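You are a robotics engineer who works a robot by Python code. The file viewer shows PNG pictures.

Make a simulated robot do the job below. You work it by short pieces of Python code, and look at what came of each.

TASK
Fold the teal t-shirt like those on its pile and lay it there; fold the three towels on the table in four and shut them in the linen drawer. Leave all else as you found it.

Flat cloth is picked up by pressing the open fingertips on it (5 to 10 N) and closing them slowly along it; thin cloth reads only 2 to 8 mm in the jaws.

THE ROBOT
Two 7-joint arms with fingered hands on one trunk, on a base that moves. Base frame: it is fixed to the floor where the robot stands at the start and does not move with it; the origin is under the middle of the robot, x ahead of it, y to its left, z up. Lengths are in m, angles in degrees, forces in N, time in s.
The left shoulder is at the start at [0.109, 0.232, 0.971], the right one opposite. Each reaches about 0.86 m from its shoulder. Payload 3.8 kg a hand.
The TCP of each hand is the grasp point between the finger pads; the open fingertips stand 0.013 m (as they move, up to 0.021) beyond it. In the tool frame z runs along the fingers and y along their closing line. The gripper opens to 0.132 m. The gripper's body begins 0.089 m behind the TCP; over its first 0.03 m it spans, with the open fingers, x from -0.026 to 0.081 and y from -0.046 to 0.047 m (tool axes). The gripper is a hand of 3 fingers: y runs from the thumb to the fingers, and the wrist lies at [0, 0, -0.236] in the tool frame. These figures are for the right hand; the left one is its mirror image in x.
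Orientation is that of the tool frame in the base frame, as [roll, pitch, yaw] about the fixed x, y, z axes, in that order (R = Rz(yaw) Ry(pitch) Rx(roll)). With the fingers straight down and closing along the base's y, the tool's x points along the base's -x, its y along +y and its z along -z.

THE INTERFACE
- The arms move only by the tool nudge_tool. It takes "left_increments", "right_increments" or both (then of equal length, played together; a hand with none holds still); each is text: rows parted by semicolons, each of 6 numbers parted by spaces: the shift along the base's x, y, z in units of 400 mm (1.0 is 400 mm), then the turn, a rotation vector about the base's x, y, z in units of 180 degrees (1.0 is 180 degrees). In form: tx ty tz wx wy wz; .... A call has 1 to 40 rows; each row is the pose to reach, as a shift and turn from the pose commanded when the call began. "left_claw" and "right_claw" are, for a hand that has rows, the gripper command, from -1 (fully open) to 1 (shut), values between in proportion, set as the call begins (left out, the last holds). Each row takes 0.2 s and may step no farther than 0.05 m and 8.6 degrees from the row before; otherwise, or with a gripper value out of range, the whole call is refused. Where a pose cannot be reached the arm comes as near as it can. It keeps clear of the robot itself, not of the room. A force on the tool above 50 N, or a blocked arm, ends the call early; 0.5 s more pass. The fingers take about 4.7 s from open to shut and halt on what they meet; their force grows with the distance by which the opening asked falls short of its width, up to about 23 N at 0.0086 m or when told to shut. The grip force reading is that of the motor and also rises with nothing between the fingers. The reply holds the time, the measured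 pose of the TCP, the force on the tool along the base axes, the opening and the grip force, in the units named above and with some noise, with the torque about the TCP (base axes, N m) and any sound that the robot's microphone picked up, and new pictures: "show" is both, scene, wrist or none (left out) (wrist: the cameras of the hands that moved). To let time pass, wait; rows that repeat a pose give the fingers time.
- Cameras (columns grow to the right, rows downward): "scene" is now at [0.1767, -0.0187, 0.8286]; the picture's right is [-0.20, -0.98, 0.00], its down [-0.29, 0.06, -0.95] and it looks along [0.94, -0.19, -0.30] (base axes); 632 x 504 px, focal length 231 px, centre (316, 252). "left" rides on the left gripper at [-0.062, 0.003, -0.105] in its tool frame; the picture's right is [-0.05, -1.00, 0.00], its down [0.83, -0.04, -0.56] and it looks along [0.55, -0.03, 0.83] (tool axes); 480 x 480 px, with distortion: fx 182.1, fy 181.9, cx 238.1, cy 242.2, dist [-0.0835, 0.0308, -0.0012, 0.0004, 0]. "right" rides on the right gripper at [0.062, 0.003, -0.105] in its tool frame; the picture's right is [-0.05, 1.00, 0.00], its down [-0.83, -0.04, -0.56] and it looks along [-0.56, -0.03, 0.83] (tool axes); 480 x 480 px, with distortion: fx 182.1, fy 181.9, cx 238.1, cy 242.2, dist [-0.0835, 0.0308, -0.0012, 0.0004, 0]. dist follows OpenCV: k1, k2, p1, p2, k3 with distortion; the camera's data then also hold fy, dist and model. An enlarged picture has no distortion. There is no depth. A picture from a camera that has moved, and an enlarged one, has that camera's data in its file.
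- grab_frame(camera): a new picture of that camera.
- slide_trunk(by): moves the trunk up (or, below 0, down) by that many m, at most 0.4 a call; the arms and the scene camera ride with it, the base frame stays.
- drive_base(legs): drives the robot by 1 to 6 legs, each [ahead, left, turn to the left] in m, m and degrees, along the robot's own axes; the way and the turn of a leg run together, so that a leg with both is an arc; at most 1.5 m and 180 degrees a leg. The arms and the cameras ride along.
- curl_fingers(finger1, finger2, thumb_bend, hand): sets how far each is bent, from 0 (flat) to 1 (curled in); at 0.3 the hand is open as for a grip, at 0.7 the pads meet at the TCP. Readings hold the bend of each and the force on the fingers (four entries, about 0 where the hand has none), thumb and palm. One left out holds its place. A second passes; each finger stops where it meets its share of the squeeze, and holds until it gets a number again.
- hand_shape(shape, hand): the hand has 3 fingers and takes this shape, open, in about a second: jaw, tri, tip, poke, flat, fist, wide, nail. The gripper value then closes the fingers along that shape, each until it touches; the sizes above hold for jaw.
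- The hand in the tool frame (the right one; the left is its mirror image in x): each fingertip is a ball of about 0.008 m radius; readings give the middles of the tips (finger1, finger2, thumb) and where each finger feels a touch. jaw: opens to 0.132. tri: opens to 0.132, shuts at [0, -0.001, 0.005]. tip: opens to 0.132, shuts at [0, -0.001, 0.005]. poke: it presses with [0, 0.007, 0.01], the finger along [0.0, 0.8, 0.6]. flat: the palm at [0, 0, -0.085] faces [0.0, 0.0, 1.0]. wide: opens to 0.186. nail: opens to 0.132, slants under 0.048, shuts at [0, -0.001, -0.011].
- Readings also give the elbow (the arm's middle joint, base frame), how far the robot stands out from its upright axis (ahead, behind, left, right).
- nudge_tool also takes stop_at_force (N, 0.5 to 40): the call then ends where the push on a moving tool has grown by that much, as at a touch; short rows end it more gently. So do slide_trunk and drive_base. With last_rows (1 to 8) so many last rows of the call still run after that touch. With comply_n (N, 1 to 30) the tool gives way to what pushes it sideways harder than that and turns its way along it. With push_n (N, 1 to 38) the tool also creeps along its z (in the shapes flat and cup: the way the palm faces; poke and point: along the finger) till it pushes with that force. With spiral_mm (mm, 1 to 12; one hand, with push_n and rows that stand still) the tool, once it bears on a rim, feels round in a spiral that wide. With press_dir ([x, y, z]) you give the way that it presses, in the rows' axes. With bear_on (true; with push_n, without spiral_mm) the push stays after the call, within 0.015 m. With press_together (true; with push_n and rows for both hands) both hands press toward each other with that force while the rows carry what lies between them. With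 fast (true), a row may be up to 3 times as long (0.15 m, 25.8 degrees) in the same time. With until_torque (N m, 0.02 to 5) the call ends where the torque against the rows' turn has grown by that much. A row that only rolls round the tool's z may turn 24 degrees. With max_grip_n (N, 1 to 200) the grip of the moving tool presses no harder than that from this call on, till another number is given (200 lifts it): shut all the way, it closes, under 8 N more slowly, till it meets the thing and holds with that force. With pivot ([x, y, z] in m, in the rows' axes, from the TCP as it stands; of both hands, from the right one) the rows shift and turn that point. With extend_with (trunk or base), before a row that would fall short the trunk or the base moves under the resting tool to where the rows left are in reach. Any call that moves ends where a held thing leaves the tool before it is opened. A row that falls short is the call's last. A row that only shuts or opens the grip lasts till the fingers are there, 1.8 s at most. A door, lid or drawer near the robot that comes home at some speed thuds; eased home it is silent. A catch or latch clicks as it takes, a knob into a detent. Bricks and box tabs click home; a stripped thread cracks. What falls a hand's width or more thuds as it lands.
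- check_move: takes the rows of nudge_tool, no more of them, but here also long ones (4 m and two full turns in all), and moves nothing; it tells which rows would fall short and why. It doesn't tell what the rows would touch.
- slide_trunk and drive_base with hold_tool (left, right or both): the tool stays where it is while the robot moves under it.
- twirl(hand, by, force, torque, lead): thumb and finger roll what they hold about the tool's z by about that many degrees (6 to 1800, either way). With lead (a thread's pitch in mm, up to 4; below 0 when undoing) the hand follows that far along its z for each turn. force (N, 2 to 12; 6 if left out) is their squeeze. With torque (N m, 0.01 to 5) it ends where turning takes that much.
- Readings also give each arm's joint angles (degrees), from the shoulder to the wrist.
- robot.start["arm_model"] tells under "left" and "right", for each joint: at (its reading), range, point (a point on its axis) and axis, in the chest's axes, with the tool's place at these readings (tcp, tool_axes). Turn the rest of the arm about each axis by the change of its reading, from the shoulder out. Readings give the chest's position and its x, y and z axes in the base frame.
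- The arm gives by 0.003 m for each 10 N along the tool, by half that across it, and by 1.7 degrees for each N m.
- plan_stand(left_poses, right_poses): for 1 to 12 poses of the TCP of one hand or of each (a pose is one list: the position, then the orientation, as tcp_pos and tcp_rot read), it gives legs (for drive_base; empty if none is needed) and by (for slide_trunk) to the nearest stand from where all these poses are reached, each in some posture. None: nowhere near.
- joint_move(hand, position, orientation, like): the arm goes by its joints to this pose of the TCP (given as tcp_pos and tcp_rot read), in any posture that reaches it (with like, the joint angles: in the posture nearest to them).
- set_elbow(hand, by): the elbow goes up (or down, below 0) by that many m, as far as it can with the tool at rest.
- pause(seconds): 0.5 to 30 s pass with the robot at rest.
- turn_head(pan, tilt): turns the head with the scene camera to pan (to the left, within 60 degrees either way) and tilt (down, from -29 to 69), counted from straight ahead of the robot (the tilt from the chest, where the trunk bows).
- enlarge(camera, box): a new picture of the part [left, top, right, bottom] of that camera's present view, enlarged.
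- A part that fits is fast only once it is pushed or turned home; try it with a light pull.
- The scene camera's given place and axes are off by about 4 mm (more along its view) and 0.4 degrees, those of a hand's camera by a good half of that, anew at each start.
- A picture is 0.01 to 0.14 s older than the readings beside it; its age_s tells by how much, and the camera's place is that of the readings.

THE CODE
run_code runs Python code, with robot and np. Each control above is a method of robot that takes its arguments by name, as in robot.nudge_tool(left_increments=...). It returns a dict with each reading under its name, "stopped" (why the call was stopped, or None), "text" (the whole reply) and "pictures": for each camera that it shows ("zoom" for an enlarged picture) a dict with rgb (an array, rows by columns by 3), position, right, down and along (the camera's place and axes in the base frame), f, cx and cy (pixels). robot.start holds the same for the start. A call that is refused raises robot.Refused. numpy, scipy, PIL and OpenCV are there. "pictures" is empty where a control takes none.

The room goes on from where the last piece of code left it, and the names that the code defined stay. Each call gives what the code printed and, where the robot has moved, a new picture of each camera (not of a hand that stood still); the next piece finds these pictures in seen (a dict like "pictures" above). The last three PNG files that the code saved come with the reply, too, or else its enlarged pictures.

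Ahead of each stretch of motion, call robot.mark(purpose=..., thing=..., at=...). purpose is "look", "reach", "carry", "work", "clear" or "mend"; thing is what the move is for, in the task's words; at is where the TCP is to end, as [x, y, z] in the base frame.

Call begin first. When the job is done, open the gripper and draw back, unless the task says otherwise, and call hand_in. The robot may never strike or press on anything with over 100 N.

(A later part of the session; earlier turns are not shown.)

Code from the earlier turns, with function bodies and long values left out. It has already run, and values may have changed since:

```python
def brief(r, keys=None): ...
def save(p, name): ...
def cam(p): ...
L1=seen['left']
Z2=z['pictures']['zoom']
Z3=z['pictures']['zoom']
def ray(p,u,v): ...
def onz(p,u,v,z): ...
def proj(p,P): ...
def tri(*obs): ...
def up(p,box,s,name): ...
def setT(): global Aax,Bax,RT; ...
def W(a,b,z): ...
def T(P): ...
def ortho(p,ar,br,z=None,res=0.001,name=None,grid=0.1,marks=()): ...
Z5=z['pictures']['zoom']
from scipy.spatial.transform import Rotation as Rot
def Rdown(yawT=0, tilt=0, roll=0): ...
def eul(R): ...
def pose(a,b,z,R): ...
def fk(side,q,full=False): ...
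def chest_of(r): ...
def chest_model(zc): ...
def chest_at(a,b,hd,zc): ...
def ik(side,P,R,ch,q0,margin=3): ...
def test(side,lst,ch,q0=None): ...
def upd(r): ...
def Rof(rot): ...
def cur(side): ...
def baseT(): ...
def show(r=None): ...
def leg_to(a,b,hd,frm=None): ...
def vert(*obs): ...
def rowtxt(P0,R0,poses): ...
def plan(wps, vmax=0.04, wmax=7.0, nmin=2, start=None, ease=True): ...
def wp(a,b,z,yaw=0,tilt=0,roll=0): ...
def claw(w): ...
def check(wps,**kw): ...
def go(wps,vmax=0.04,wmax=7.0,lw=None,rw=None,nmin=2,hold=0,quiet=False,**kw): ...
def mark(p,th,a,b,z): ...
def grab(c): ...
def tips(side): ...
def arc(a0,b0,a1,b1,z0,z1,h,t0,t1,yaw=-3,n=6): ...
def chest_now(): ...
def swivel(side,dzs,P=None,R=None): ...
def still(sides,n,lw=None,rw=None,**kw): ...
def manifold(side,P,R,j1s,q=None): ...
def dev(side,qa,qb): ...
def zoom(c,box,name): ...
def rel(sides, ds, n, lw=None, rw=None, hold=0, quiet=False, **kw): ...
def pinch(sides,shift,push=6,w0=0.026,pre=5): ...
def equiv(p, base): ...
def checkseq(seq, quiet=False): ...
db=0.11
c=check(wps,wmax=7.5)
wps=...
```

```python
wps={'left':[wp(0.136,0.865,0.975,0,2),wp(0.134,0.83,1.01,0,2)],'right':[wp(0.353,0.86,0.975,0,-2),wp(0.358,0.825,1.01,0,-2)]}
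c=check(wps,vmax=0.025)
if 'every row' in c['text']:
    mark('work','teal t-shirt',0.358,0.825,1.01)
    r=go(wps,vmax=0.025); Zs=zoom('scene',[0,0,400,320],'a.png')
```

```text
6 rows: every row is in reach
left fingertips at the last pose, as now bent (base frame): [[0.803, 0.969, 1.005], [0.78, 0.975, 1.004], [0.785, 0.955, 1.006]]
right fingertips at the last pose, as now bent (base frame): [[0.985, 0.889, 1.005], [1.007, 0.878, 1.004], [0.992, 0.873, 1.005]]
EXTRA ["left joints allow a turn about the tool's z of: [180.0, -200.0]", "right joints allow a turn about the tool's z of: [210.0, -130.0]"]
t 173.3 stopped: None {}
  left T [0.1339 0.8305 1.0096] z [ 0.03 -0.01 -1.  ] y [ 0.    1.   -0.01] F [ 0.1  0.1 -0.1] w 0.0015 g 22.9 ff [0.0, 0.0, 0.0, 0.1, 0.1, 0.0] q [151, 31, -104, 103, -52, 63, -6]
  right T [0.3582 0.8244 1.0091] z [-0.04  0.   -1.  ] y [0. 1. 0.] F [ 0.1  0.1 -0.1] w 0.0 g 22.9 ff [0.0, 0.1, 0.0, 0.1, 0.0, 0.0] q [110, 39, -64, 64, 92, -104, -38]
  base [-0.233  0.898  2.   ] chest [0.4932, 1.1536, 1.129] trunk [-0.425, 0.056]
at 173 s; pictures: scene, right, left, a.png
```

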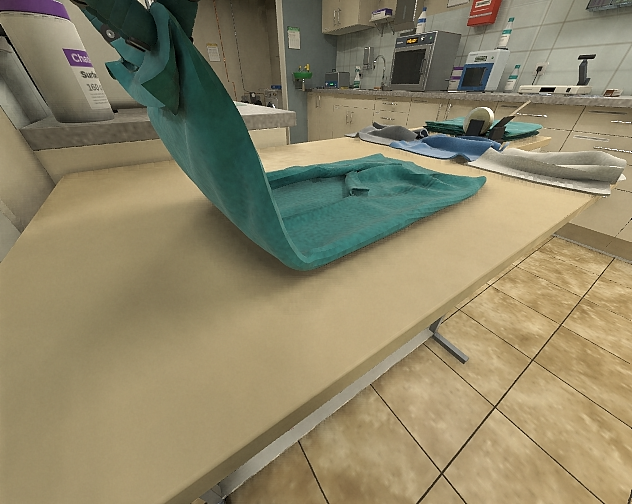

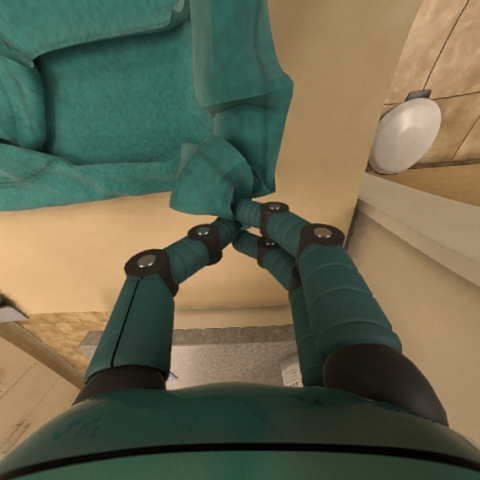

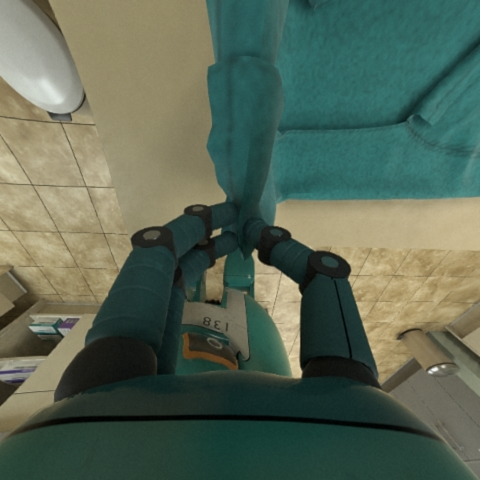

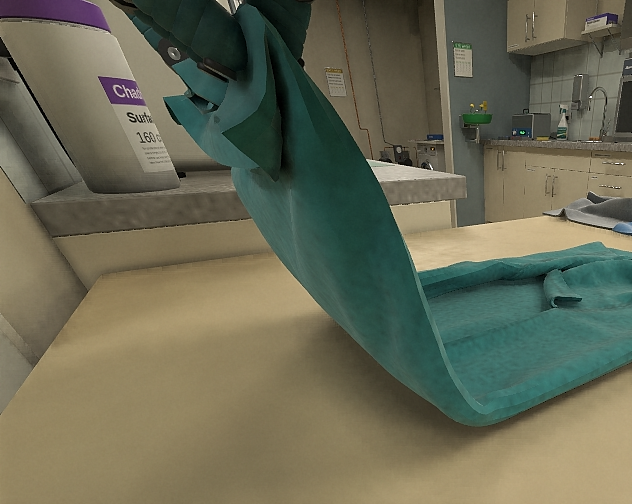

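```python
a0,b0,h0=baseT(); B1=(a0,b0-0.31,h0)
t=checkseq([(B1,{'left':wp(0.136,0.45,0.94,0,2,8),'right':wp(0.36,0.445,0.94,0,-2,8)}),(B1,{'left':wp(0.14,0.385,0.868,0,2,20),'right':wp(0.364,0.385,0.868,0,-2,20)})])
if 'every row' in t:
    mark('work','teal t-shirt',0.36,0.515,1.01)
    r=upd(robot.drive_base(legs=[leg_to(*B1)])); show(r)
    ortho(grab('right'),(0.05,0.45),(0.25,0.8),z=0.826,res=0.0007,grid=0.05,name='a.png');ortho(grab('left'),(0.05,0.45),(0.25,0.8),z=0.826,res=0.0007,grid=0.05,name='b.png')
```

```text
every row is in reach
t 177.2 stopped: None {}
  left T [0.1343 0.5223 1.0094] z [ 0.03 -0.01 -1.  ] y [-0.    1.   -0.01] F [ 0.2 -0.  -0.3] w 0.0015 g 22.9 ff [0.0, 0.0, 0.0, 0.0, 0.0, 0.0] q [151, 31, -104, 103, -52, 63, -6]
  right T [0.3581 0.5173 1.0089] z [-0.04  0.   -1.  ] y [0. 1. 0.] F [-0.3  0.2  0. ] w 0.0 g 22.7 ff [0.0, 0.1, 0.0, 0.1, 0.0, 0.0] q [110, 39, -63, 64, 92, -104, -38]
  base [-0.231  0.587  2.1  ] chest [0.3805, 0.8657, 1.1292] trunk [-0.426, 0.056]
at 178 s; pictures: scene, right, left, a.png, b.png
```

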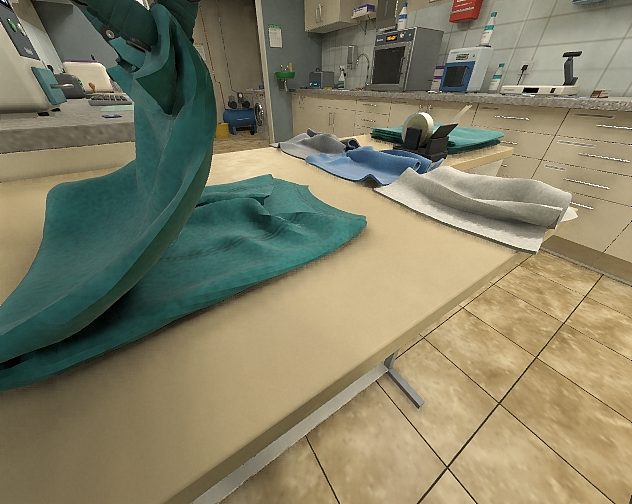

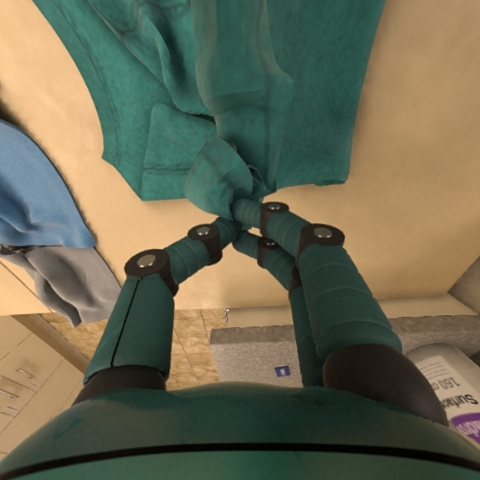

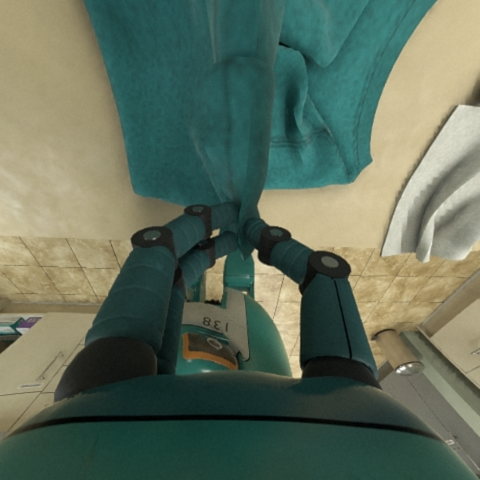

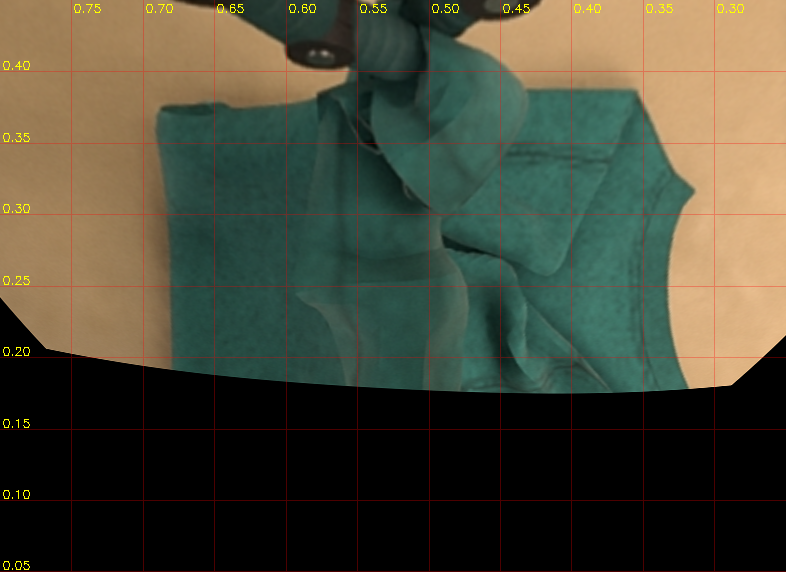

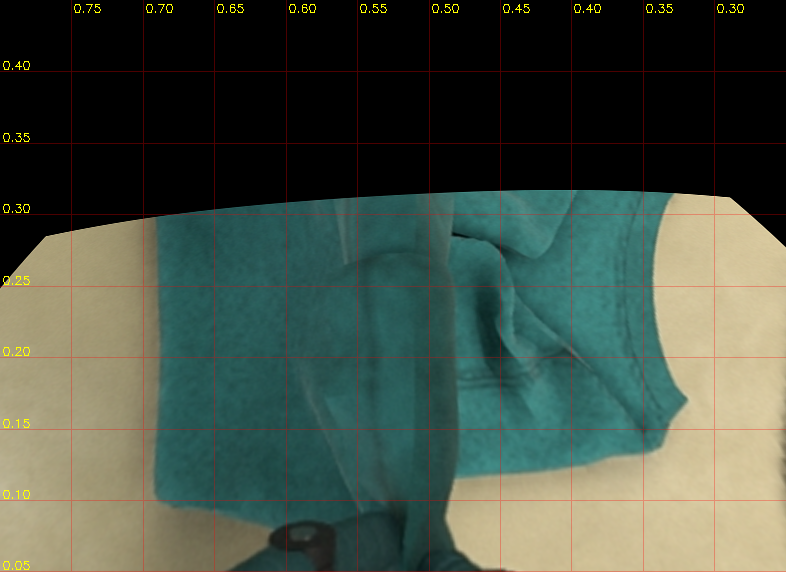

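```python
for rl in (30,20):
    wps={'left':[wp(0.14,0.45,0.945,0,2,rl*0.4),wp(0.145,0.39,0.866,0,2,rl)],'right':[wp(0.362,0.447,0.945,0,-2,rl*0.4),wp(0.366,0.39,0.866,0,-2,rl)]}
    c=check(wps,vmax=0.025)
    if 'every row' in c['text']:
        mark('work','teal t-shirt',0.366,0.39,0.866)
        r=go(wps,vmax=0.025)
        ortho(grab('right'),(0.05,0.45),(0.25,0.8),z=0.832,res=0.0007,grid=0.05,name='a.png');ortho(grab('left'),(0.05,0.45),(0.25,0.8),z=0.832,res=0.0007,grid=0.05,name='b.png');break
```

```text
9 rows: left hand would fall short: row 8, 9 (row 8: joint 2 at its end (1 is at the shoulder); short by 0.007 m and 1.0 degrees; no clear posture reaches the last pose from here; it does with the base 0.0 m ahead and -0.1 to the left; it does with the tool turned by [-13.0, -5.0, -6.0] degrees about the base axes; with extend_with the robot looks for a place from which the rows are in reach)
left fingertips at the last pose, as now bent (base frame): [[0.653, 0.557, 0.866], [0.63, 0.565, 0.864], [0.636, 0.546, 0.857]]
right fingertips at the last pose, as now bent (base frame): [[0.835, 0.484, 0.865], [0.857, 0.474, 0.863], [0.842, 0.47, 0.859]]
9 rows: every row is in reach
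left fingertips at the last pose, as now bent (base frame): [[0.653, 0.557, 0.864], [0.63, 0.564, 0.863], [0.635, 0.545, 0.858]]
right fingertips at the last pose, as now bent (base frame): [[0.835, 0.484, 0.864], [0.857, 0.474, 0.862], [0.842, 0.469, 0.86]]
EXTRA ["left joints allow a turn about the tool's z of: [160.0, -190.0]", "right joints allow a turn about the tool's z of: [230.0, -110.0]"]
t 180.8 stopped: None {}
  left T [0.1453 0.3912 0.8663] z [ 0.03  0.34 -0.94] y [-0.    0.94  0.34] F [0.6 0.1 0.1] w 0.0014 g 23.1 ff [0.1, 0.0, 0.0, 0.0, 0.1, 0.0] q [135, -19, -111, 40, -52, 88, -15]
  right T [0.3661 0.3912 0.8666] z [-0.04  0.34 -0.94] y [0.   0.94 0.34] F [0.5 0.7 0.6] w 0.0 g 23.0 ff [0.1, 0.0, 0.0, 0.1, 0.0, 0.0] q [83, 58, -55, 72, 98, -83, -58]
  base [-0.231  0.587  2.1  ] chest [0.3809, 0.8671, 1.1293] trunk [-0.426, 0.056]
at 181 s; pictures: scene, right, left, a.png, b.png
```

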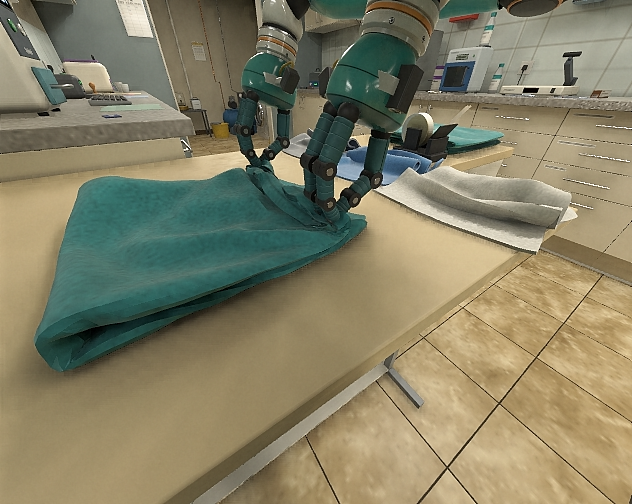

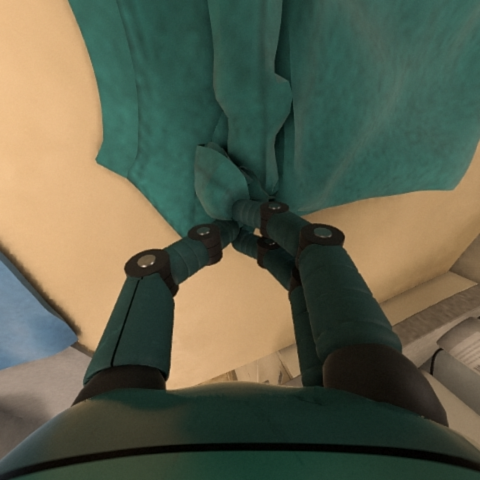

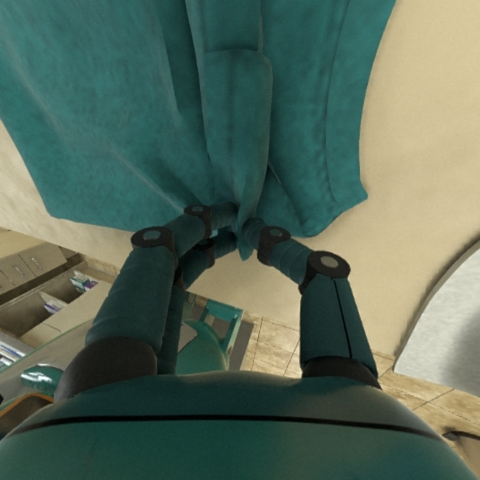

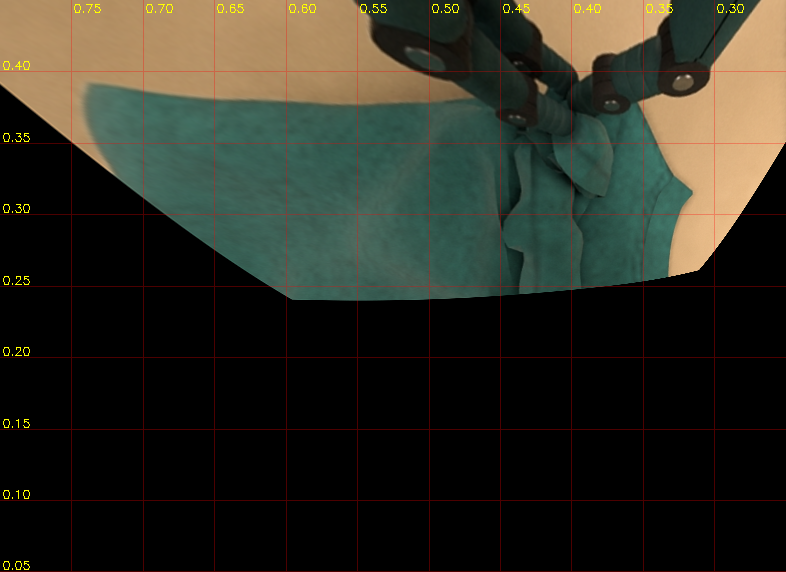

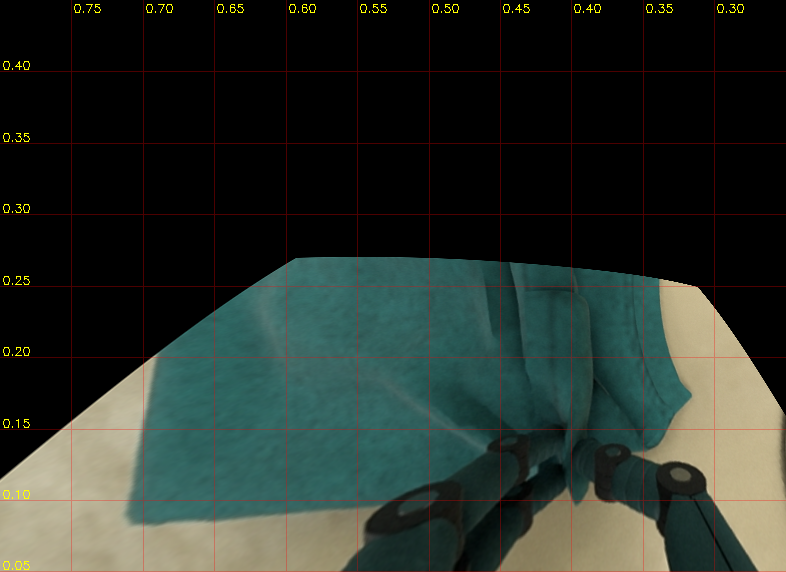

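```python
S=seen['scene'];Lp=seen['left'];Rp=seen['right']
for n,obs in dict(nearTop=((S,38,333),(Lp,50,215)),farTop=((S,84,182),(Rp,453,190)),neckF=((Rp,97,160),(S,308,184))).items():
    X,e=tri(*obs); print(n,T(X).round(3),e)
print(T(onz(S,60,372,0.82)),T(onz(S,36,345,0.835)),T(onz(S,60,250,0.84)))
Zs=zoom('scene',[20,130,400,400],'a.png')
```

```text
nearTop [0.108 0.639 0.859] [0.0005, 0.0005]
farTop [0.37  0.637 0.872] [0.0028, 0.0028]
neckF [0.317 0.317 0.827] [0.0028, 0.0028]
[0.10849928 0.64732174 0.82      ] [0.12676789 0.6553063  0.835     ] [0.25628163 0.66070591 0.84      ]
at 185 s; pictures: a.png
```

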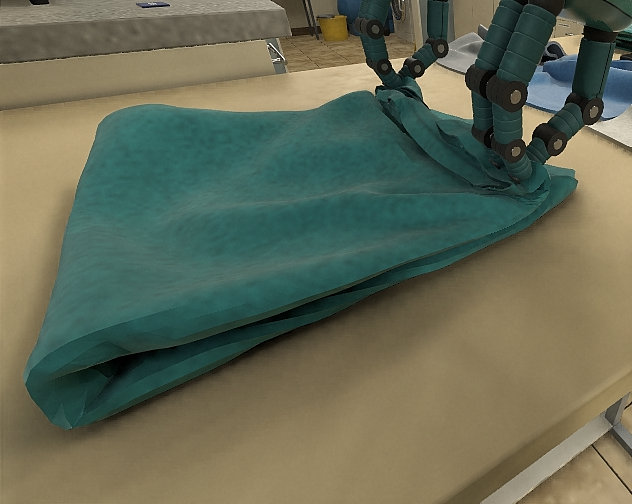

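```python
mark('clear','teal t-shirt',0.355,0.55,0.95)
r=rel(['left','right'],{'left':(0,0,0.003),'right':(0,0,0.003)},4,lw=0.024,rw=0.024,quiet=True)
mark('reach','teal t-shirt',0.347,0.645,0.93)
wps={'left':[wp(0.145,0.392,0.91,0,2,12),wp(0.14,0.50,0.945,0,2,0),wp(0.135,0.645,0.925,0,2,-8)],'right':[wp(0.366,0.39,0.91,0,-2,12),wp(0.357,0.50,0.945,0,-2,0),wp(0.347,0.645,0.925,0,-2,-8)]}
c=check({s:wps[s]+[wp(0.135 if s=='left' else 0.347,0.645,0.84,0,0,-8)] for s in wps},vmax=0.035)
r=go({s:wps[s][:2]+[wp(0.136 if s=='left' else 0.348,0.59,0.935,0,2 if s=='left' else -2,-6)] for s in wps},vmax=0.035)
ortho(grab('right'),(0.05,0.45),(0.25,0.8),z=0.84,res=0.0007,grid=0.05,name='a.png');ortho(grab('left'),(0.05,0.45),(0.25,0.8),z=0.84,res=0.0007,grid=0.05,name='b.png');
```

```text
15 rows: every row is in reach
left fingertips at the last pose, as now bent (base frame): [[0.739, 0.804, 0.834], [0.717, 0.814, 0.833], [0.716, 0.778, 0.838]]
right fingertips at the last pose, as now bent (base frame): [[0.915, 0.739, 0.832], [0.937, 0.731, 0.832], [0.911, 0.696, 0.839]]
EXTRA ["left joints allow a turn about the tool's z of: [180.0, -220.0]", "right joints allow a turn about the tool's z of: [210.0, -130.0]"]
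t 190.0 stopped: None {}
  left T [0.1362 0.5908 0.9349] z [ 0.04 -0.1  -0.99] y [ 0.    0.99 -0.1 ] F [-0.1 -0.2 -0.1] w 0.024 g 0.1 ff [0.0, 0.0, 0.0, 0.0, 0.0, 0.0] q [147, 40, -115, 119, -64, 46, -2]
  right T [0.348  0.5901 0.935 ] z [-0.03 -0.1  -0.99] y [ 0.    0.99 -0.1 ] F [-0.2  0.1  0.2] w 0.0247 g 0.0 ff [0.0, 0.0, 0.1, 0.0, 0.0, 0.0] q [109, 25, -68, 57, 86, -101, -34]
  base [-0.231  0.587  2.1  ] chest [0.381, 0.8669, 1.129] trunk [-0.426, 0.056]
at 190 s; pictures: scene, right, left, a.png, b.png
```

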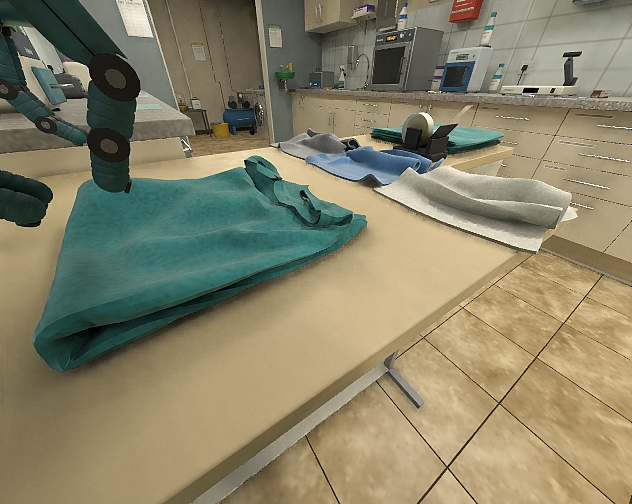

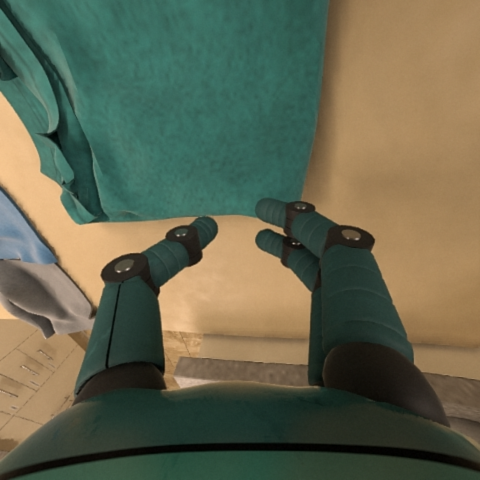

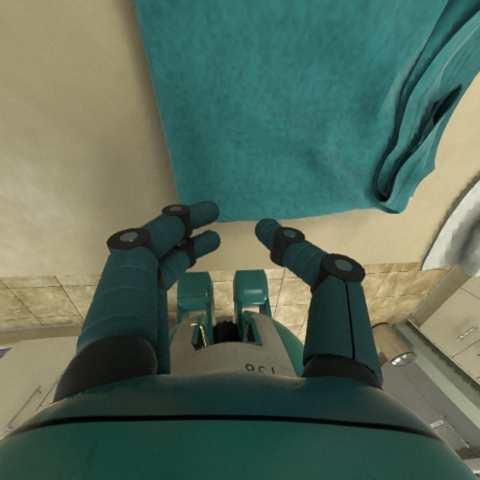

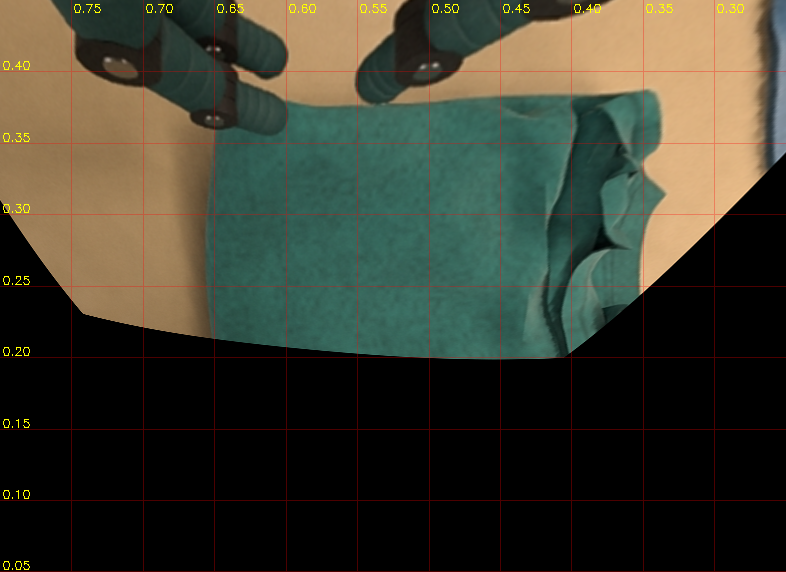

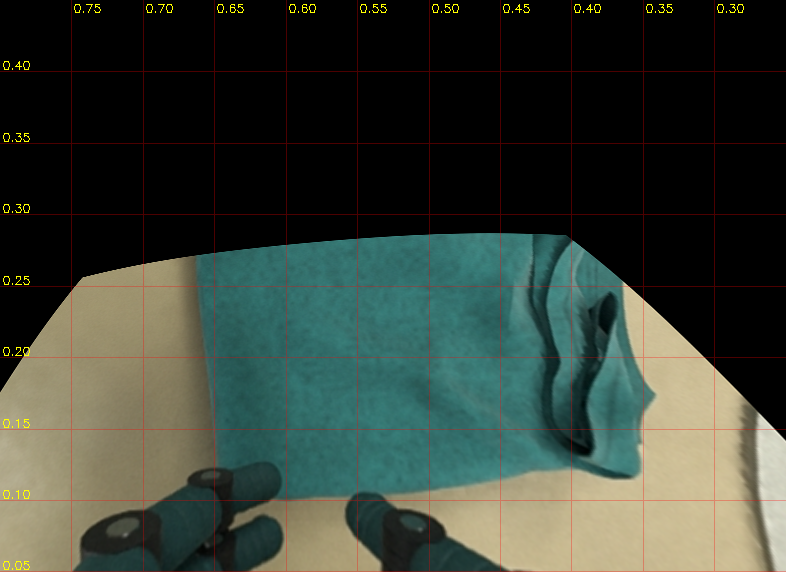

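```python
mark('reach','teal t-shirt',0.347,0.637,0.846)
r=go({'left':[wp(0.135,0.636,0.90,0,2,-8),wp(0.135,0.637,0.846,0,2,-8)],'right':[wp(0.347,0.636,0.90,0,-2,-8),wp(0.347,0.637,0.846,0,-2,-8)]},vmax=0.02,lw=0.05,rw=0.05,quiet=True)
mark('carry','teal t-shirt',0.347,0.60,0.92)
r=pinch(['left','right'],{'left':(0,-0.014,0),'right':(0,-0.014,0)},w0=0.05,push=5,pre=6)
r=go({'left':[wp(0.135,0.615,0.88,0,2,-8),wp(0.135,0.595,0.93,0,2,-8)],'right':[wp(0.347,0.615,0.88,0,-2,-8),wp(0.347,0.595,0.93,0,-2,-8)]},vmax=0.02)
Zs=zoom('scene',[20,60,400,380],'a.png')
```

```text
EXTRA ["left joints allow a turn about the tool's z of: [180.0, -210.0]", "right joints allow a turn about the tool's z of: [210.0, -130.0]"]
EXTRA ['left_mean force: [0.1, 0.12, 1.55]', 'left_touch: [-, [0.0163, 0.0331, 0.0148], -]', 'right_mean force: [0.13, -0.02, 1.88]']
EXTRA ['left_mean force: [0.61, 0.52, 4.64]', 'left_touch: [-, [0.0166, 0.0329, 0.0141], -]', 'right_mean force: [-0.08, 0.18, 2.53]']
EXTRA ['left_mean force: [0.57, 0.16, 4.96]', 'left_touch: [-, [0.0158, 0.0329, 0.0136], -]', 'right_mean force: [-0.08, 0.23, 2.53]']
t 198.8 stopped: None {}
  left T [0.135  0.6212 0.8364] z [ 0.03 -0.14 -0.99] y [-0.    0.99 -0.14] F [0.1 0.  3. ] w 0.0104 g 22.9 ff [0.1, 0.1, 0.0, 0.1, 0.0, 0.0] q [137, 38, -125, 122, -84, 33, 8]
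  right T [0.3463 0.6227 0.8375] z [-0.04 -0.14 -0.99] y [-0.    0.99 -0.14] F [-0.4  0.7  5.9] w 0.0095 g 23.1 ff [0.1, 0.0, 0.0, 0.0, 0.2, 0.0] q [103, 14, -71, 44, 79, -94, -36]
  base [-0.231  0.587  2.1  ] chest [0.3802, 0.8672, 1.1298] trunk [-0.426, 0.056]
EXTRA ["left joints allow a turn about the tool's z of: [180.0, -230.0]", "right joints allow a turn about the tool's z of: [210.0, -130.0]"]
t 200.6 stopped: None {}
  left T [0.1345 0.5949 0.929 ] z [ 0.03 -0.14 -0.99] y [-0.    0.99 -0.14] F [ 0.4 -0.4 -0.8] w 0.0095 g 23.0 ff [0.0, 0.0, 0.1, 0.1, 0.1, 0.1] q [145, 43, -115, 121, -66, 44, -2]
  right T [0.3477 0.5936 0.9287] z [-0.04 -0.14 -0.99] y [ 0.    0.99 -0.14] F [-0.2  0.2 -0.2] w 0.0092 g 23.6 ff [0.0, 0.0, 0.0, 0.1, 0.0, 0.0] q [108, 22, -66, 54, 82, -103, -34]
  base [-0.231  0.587  2.1  ] chest [0.3812, 0.8667, 1.1285] trunk [-0.426, 0.056]
at 201 s; pictures: scene, right, left, a.png
```

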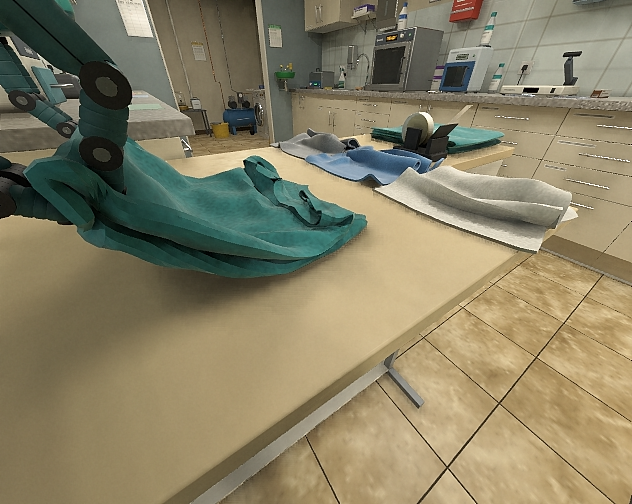

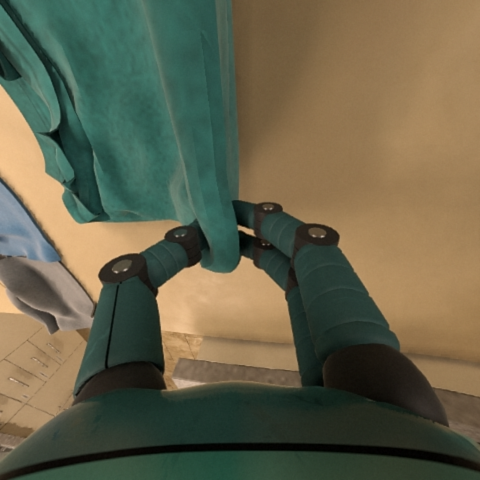

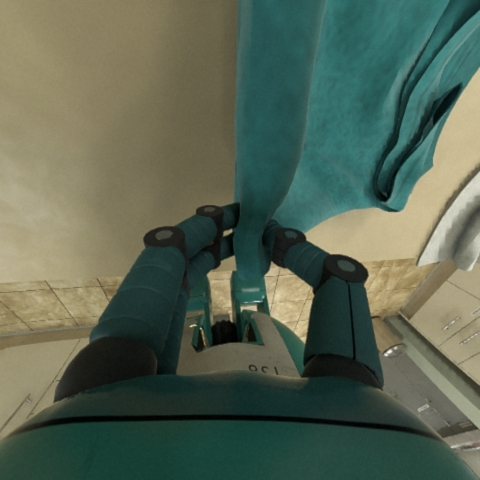

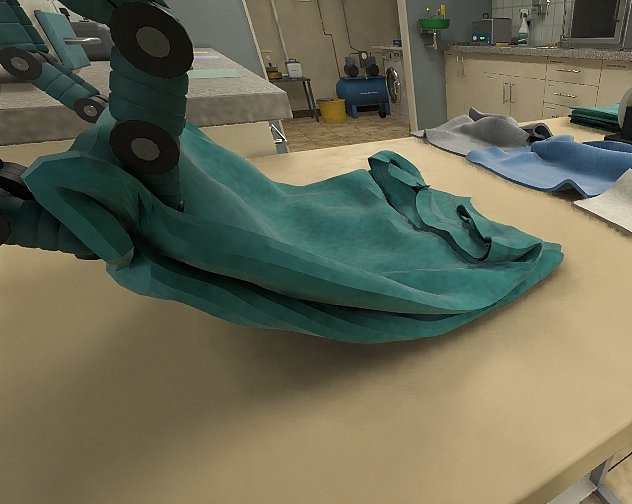

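```python
def pair(ca,cb,z,yaw,roll,half=0.106,splay=2):
    # right hand is at +a for yaw 0; the pair turns with the yaw
    d=np.array([np.cos(np.radians(yaw)),np.sin(np.radians(yaw))])*half
    return {'left':wp(ca-d[0],cb-d[1],z,yaw,splay,roll),'right':wp(ca+d[0],cb+d[1],z,yaw,-splay,roll)}
def pairs(lst,**kw):
    ps=[pair(*x,**kw) for x in lst]; return {s:[p[s] for p in ps] for s in('left','right')}
wps=pairs([(0.241,0.55,1.03,0,-3),(0.243,0.53,1.13,-12,8),(0.25,0.55,1.22,-45,25),(0.255,0.575,1.28,-75,38),(0.255,0.587,1.30,-90,45)])
c=check(wps,vmax=0.025,wmax=5)
a0,b0,h0=baseT(); B1=(-0.18,-0.262,0)
checkseq([((a0,b0,h0),{s:wps[s][i] for s in wps}) for i in range(5)]+[(B1,pair(0.62,-0.262,1.22,-90,50)),(B1,pair(0.48,-0.262,1.06,-90,55)),(B1,pair(0.315,-0.262,0.885,-90,62))])
```

```text
27 rows: every row is in reach
left fingertips at the last pose, as now bent (base frame): [[0.85, 0.782, 1.296], [0.86, 0.804, 1.297], [0.84, 0.799, 1.283]]
right fingertips at the last pose, as now bent (base frame): [[0.781, 0.608, 1.298], [0.772, 0.586, 1.297], [0.761, 0.603, 1.282]]
every row is in reach
at 201 s; pictures: scene
```

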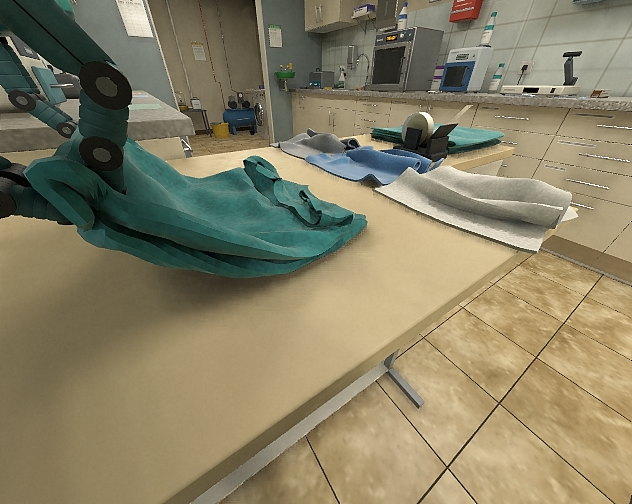

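```python
wps=pairs([(0.241,0.545,1.03,0,-3),(0.243,0.51,1.13,-12,8),(0.25,0.54,1.22,-45,25),(0.255,0.575,1.28,-75,38),(0.255,0.587,1.30,-90,45)])
c=check(wps,vmax=0.025,wmax=5)
if 'every row' in c['text']:
    mark('carry','teal t-shirt',0.255,0.481,1.30)
    r=go(wps,vmax=0.025,wmax=5)
    r=upd(robot.turn_head(pan=0,tilt=12))
```

```text
27 rows: every row is in reach
left fingertips at the last pose, as now bent (base frame): [[0.85, 0.782, 1.296], [0.86, 0.804, 1.297], [0.84, 0.799, 1.283]]
right fingertips at the last pose, as now bent (base frame): [[0.781, 0.608, 1.298], [0.772, 0.586, 1.297], [0.761, 0.603, 1.282]]
EXTRA ["left joints allow a turn about the tool's z of: [60.0, -280.0]", "right joints allow a turn about the tool's z of: [100.0, -240.0]"]
t 206.7 stopped: None {}
  left T [0.2557 0.6929 1.2995] z [ 0.71 -0.04 -0.71] y [ 0.71 -0.    0.71] F [ 0.3 -0.6  0.5] w 0.0088 g 23.3 ff [0.0, 0.1, 0.1, 0.0, 0.0, 0.0] q [153, 65, -80, 104, -85, 89, -109]
  right T [0.2551 0.4817 1.2998] z [ 0.71  0.04 -0.71] y [0.71 0.   0.71] F [ 0.9  0.5 -0.3] w 0.0092 g 23.0 ff [0.0, 0.0, 0.0, 0.0, 0.0, 0.1] q [142, 66, -64, 107, 90, -101, 73]
  base [-0.231  0.587  2.1  ] chest [0.3813, 0.8665, 1.1282] trunk [-0.426, 0.056]
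at 208 s; pictures: scene, right, left
```

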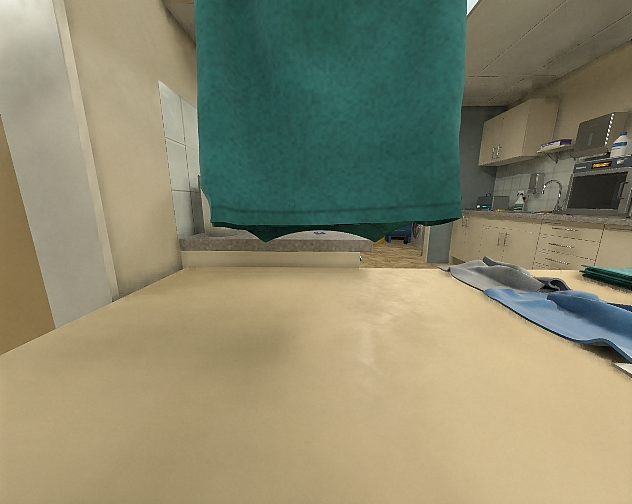

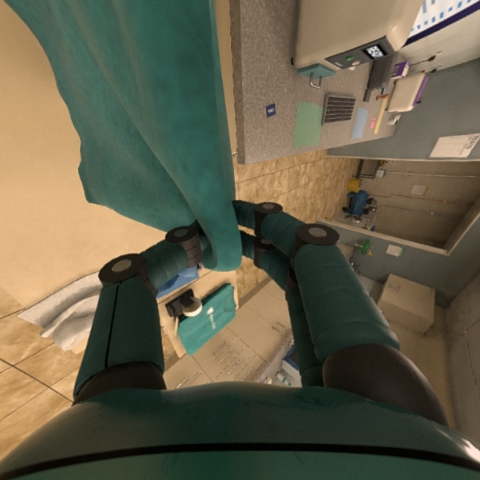

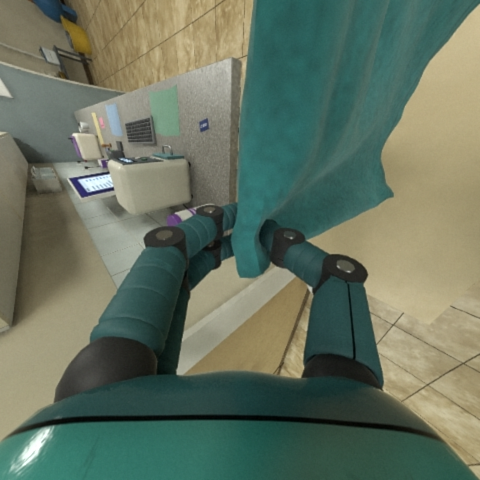

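```python
def ona(p,u,v,a):
    o,d=ray(p,u,v); o=T(o); d=RT.T@d; return o+d*(a-o[0])/d[0]
S=seen['scene']
for u,v in ((266,242),(374,241),(211,223),(462,217)): print(ona(S,u,v,0.27).round(3))
print('dispenser',T(tri((Z2,354,170),(L1,259,114))[0]),T(tri((Z2,452,168),(Z5,125,29))[0]))
zb=ona(S,266,242,0.27)[2]
if zb>0.94:
    mark('carry','teal t-shirt',0.305,-0.368,1.30)
    r=upd(robot.drive_base(legs=[leg_to(-0.18,-0.262,0)])); show(r)
    r=upd(robot.turn_head(pan=0,tilt=25))
```

```text
[0.27  0.672 0.968]
[0.27  0.528 0.97 ]
[0.27  0.745 0.993]
[0.27  0.417 1.001]
dispenser [ 0.25753549 -0.04233386  0.93988145] [-0.08949138 -0.24687384  1.0599    ]
t 216.3 stopped: None {}
  left T [ 0.3011 -0.1877  1.2993] z [ 0.7  -0.08 -0.71] y [ 0.71 -0.04  0.71] F [ 0.9 -0.4  0.6] w 0.0088 g 23.0 ff [0.0, 0.0, 0.0, 0.0, 0.0, 0.1] q [153, 65, -80, 104, -85, 89, -109]
  right T [ 0.2879 -0.3987  1.2995] z [ 0.71 -0.   -0.71] y [ 0.71 -0.04  0.71] F [ 0.7  0.6 -0.3] w 0.0092 g 22.9 ff [0.0, 0.0, 0.0, 0.1, 0.0, 0.0] q [142, 67, -64, 107, 90, -101, 73]
  base [-0.188 -0.263 -1.6  ] chest [0.1075, 0.0579, 1.1283] trunk [-0.425, 0.056]
at 218 s; pictures: scene, right, left
```

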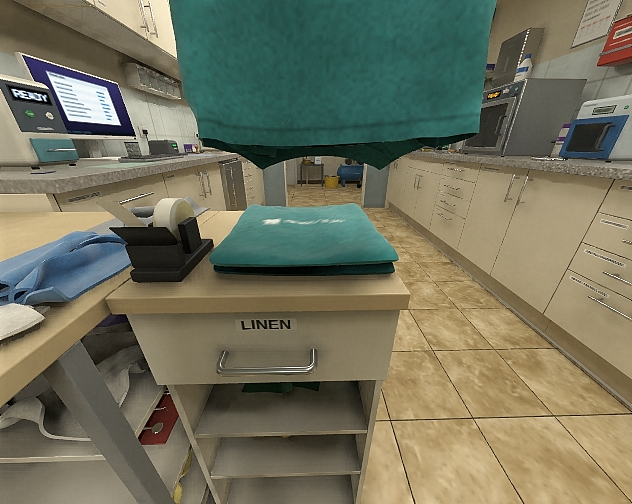

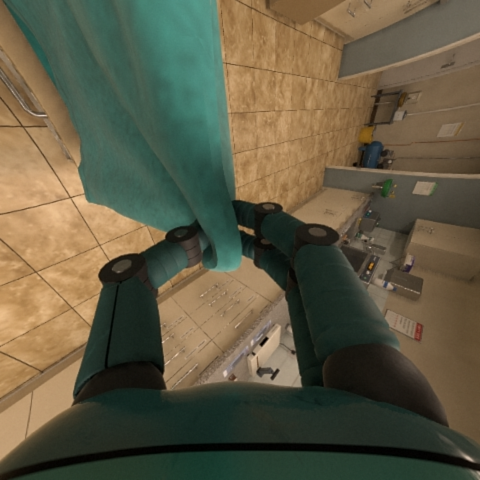

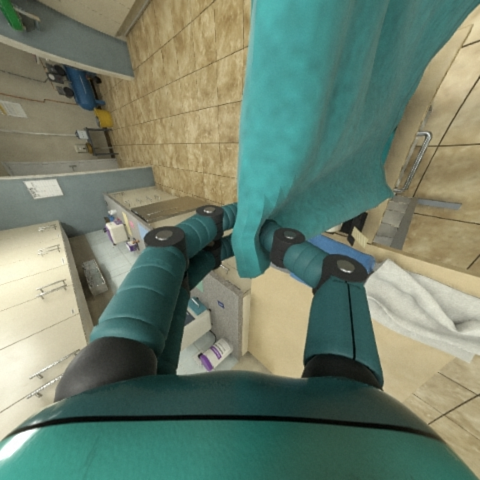

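```python
S=seen['scene'];Lp=seen['left'];Rp=seen['right']; SP=S
for n,obs in dict(hemL=((S,199,141),(Lp,392,196)),hemR=((S,478,134),(Rp,85,200)),nl=((S,209,261),(Z5,154,193),(L1,306,116)),nr=((S,398,258),(Z3,148,92),(L1,406,178)),fl=((S,250,205),(Z5,298,70),(Z3,277,402)),fr=((S,357,204),(Z3,55,364))).items():
    X,e=tri(*obs); print(n,T(X).round(3),e)
Zs=zoom('scene',[190,180,420,320],'a.png')
ortho(Zs,(0.2,0.75),(-0.5,0.0),z=0.853,res=0.0007,grid=0.05,name='b.png');
```

```text
hemL [ 0.245 -0.168  0.999] [0.0018, 0.0018]
hemR [ 0.228 -0.415  1.004] [0.0018, 0.0018]
nl [ 0.297 -0.128  0.847] [0.002, 0.0051, 0.0034]
nr [ 0.301 -0.397  0.842] [0.0049, 0.0046, 0.0038]
fl [ 0.606 -0.118  0.851] [0.0065, 0.0036, 0.0046]
fr [ 0.603 -0.39   0.856] [0.0021, 0.0021]
at 221 s; pictures: a.png, b.png
```

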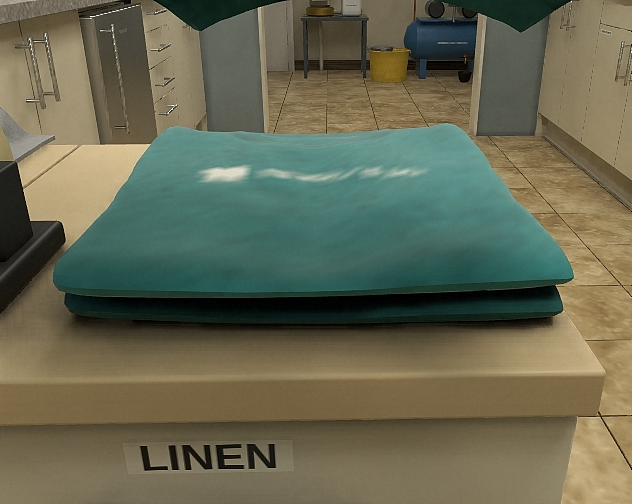

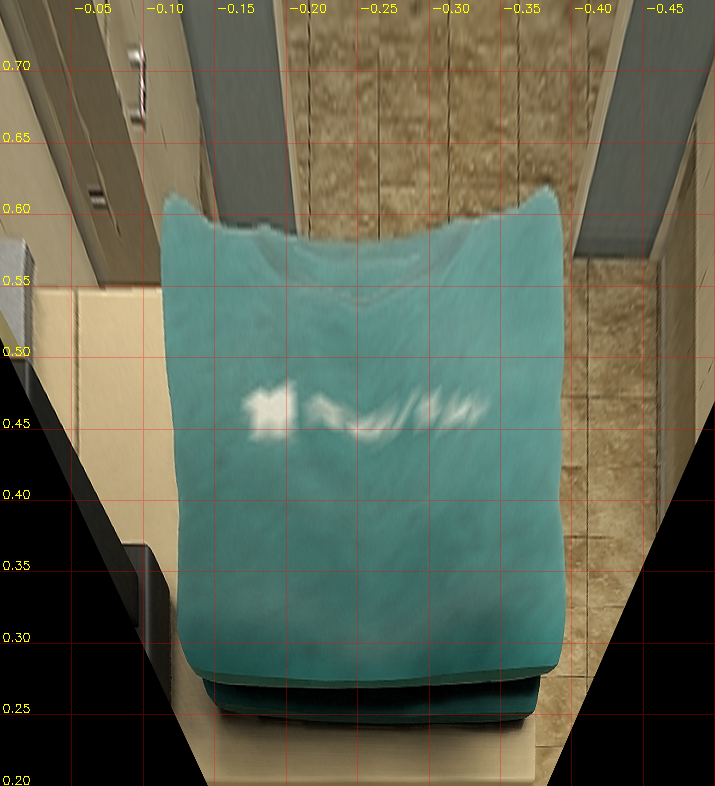

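```python
cb=-0.259
for af,rl in ((0.665,68),(0.65,65),(0.635,62)):
    wps=pairs([(0.48,cb-0.01,1.28,-90,56),(af,cb,1.195,-90,rl)])
    c=check(wps,vmax=0.025,wmax=4)
    if 'every row' in c['text']:
        mark('carry','teal t-shirt',af,cb-0.106,1.195)
        r=go(wps,vmax=0.025,wmax=4,hold=3)
        Zs=zoom('scene',[200,90,420,290],'a.png'); break
```

```text
17 rows: every row is in reach
left fingertips at the last pose, as now bent (base frame): [[0.924, -0.155, 1.193], [0.932, -0.133, 1.193], [0.919, -0.14, 1.175]]
right fingertips at the last pose, as now bent (base frame): [[0.854, -0.329, 1.195], [0.847, -0.352, 1.194], [0.842, -0.337, 1.175]]
EXTRA ['left_mean force: [0.59, -0.24, 1.17]', 'right_mean force: [1.31, -0.07, 0.08]', "left joints allow a turn about the tool's z of: [50.0, -320.0]", "right joints allow a turn about the tool's z of: [140.0, -220.0]"]
t 225.5 stopped: None {}
  left T [ 0.6647 -0.153   1.1947] z [ 0.93 -0.03 -0.37] y [ 0.37 -0.    0.93] F [ 0.4 -0.1  1.1] w 0.009 g 22.6 ff [0.0, 0.1, 0.0, 0.1, 0.0, 0.0] q [125, 40, -89, 48, -119, 43, -126]
  right T [ 0.6639 -0.3648  1.1954] z [ 0.92  0.03 -0.38] y [0.38 0.   0.93] F [1.2 0.4 0. ] w 0.0087 g 23.4 ff [0.1, 0.0, 0.0, 0.1, 0.0, 0.0] q [121, 31, -74, 38, 55, -46, 45]
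  base [-0.188 -0.263 -1.6  ] chest [0.1077, 0.058, 1.1278] trunk [-0.425, 0.056]
at 226 s; pictures: scene, right, left, a.png
```

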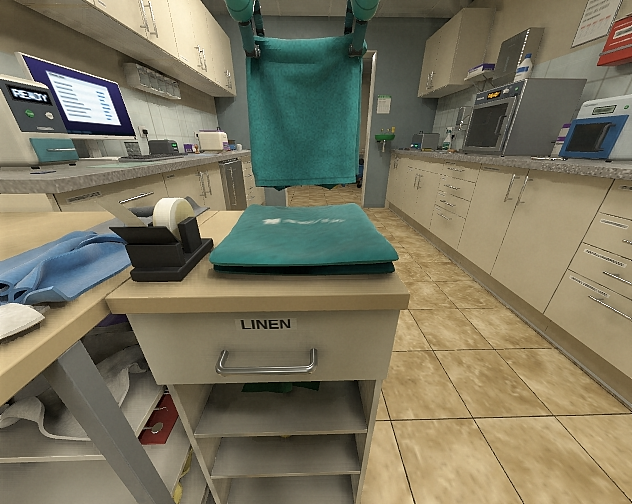

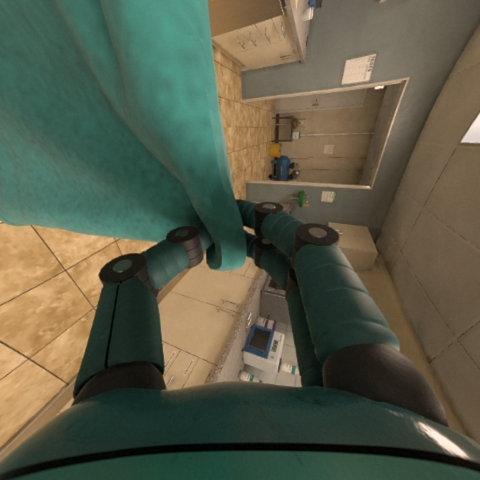

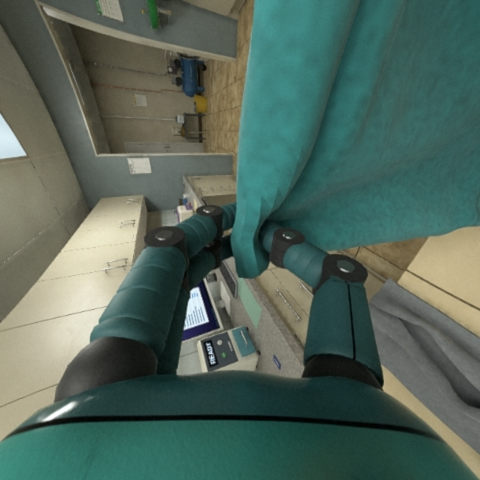

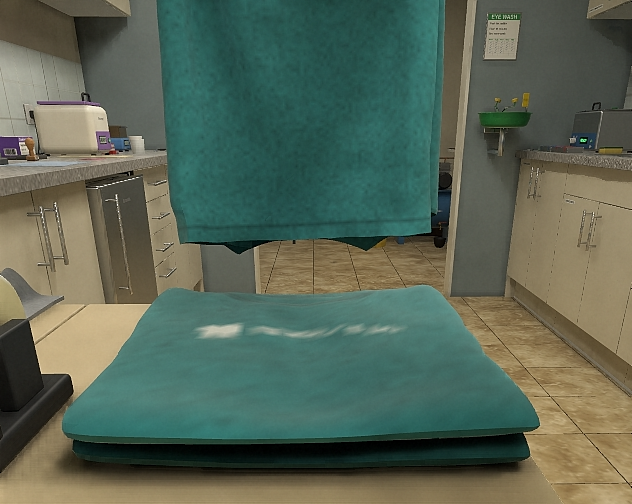

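```python
for a in (0.58,0.60,0.62,0.64,0.66):
    l=ona(Zs,181,241,a); r_=ona(Zs,432,232,a); print(a,l.round(3),r_.round(3),round(l[1]-r_[1],3), 'neck',ona(Zs,241,253,a).round(3),round(ona(Zs,241,253,a)[1]-ona(Zs,367,250,a)[1],3))
```

```text
0.58 [ 0.58  -0.14   0.905] [ 0.58  -0.38   0.912] 0.241 neck [ 0.58  -0.196  0.893] 0.122
0.6 [ 0.6   -0.135  0.902] [ 0.6   -0.384  0.91 ] 0.249 neck [ 0.6   -0.194  0.89 ] 0.126
0.62 [ 0.62  -0.131  0.899] [ 0.62  -0.388  0.907] 0.257 neck [ 0.62  -0.191  0.886] 0.131
0.64 [ 0.64  -0.126  0.895] [ 0.64  -0.392  0.904] 0.266 neck [ 0.64  -0.189  0.883] 0.135
0.66 [ 0.66  -0.122  0.892] [ 0.66  -0.396  0.901] 0.274 neck [ 0.66  -0.186  0.879] 0.139
at 226 s; pictures: none, as the robot has not moved
```

```python
wps=pairs([(0.655,cb,1.15,-90,68),(0.59,cb,1.138,-90,66),(0.51,cb,1.108,-90,64),(0.425,cb,1.028,-90,62),(0.36,cb,0.945,-90,62),(0.325,cb,0.895,-90,62)])
c=check(wps,vmax=0.022,wmax=4)
if 'every row' in c['text']:
    mark('carry','teal t-shirt',0.325,cb-0.106,0.895)
    r=go(wps,vmax=0.022,wmax=4)
    Zs=zoom('scene',[190,150,420,320],'a.png')
```

```text
24 rows: every row is in reach
left fingertips at the last pose, as now bent (base frame): [[0.607, -0.031, 0.893], [0.616, -0.008, 0.893], [0.601, -0.015, 0.877]]
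right fingertips at the last pose, as now bent (base frame): [[0.54, -0.206, 0.894], [0.532, -0.229, 0.894], [0.525, -0.213, 0.876]]
EXTRA ["left joints allow a turn about the tool's z of: [150.0, -210.0]", "right joints allow a turn about the tool's z of: [160.0, -340.0]"]
t 232.2 stopped: None {}
  left T [ 0.3254 -0.153   0.895 ] z [ 0.88 -0.04 -0.47] y [0.47 0.   0.88] F [ 0.9 -0.2  1.7] w 0.009 g 23.2 ff [0.0, 0.0, 0.0, 0.0, 0.1, 0.0] q [126, 43, -132, 134, -164, 84, -34]
  right T [ 0.3249 -0.3648  0.8952] z [ 0.89  0.04 -0.46] y [ 0.46 -0.    0.89] F [1.4 0.3 0.5] w 0.0087 g 22.9 ff [0.1, 0.1, 0.0, 0.0, 0.0, 0.1] q [92, 52, -92, 132, 7, -91, 110]
  base [-0.188 -0.263 -1.6  ] chest [0.1061, 0.0585, 1.1309] trunk [-0.425, 0.056]
at 232 s; pictures: scene, right, left, a.png
```

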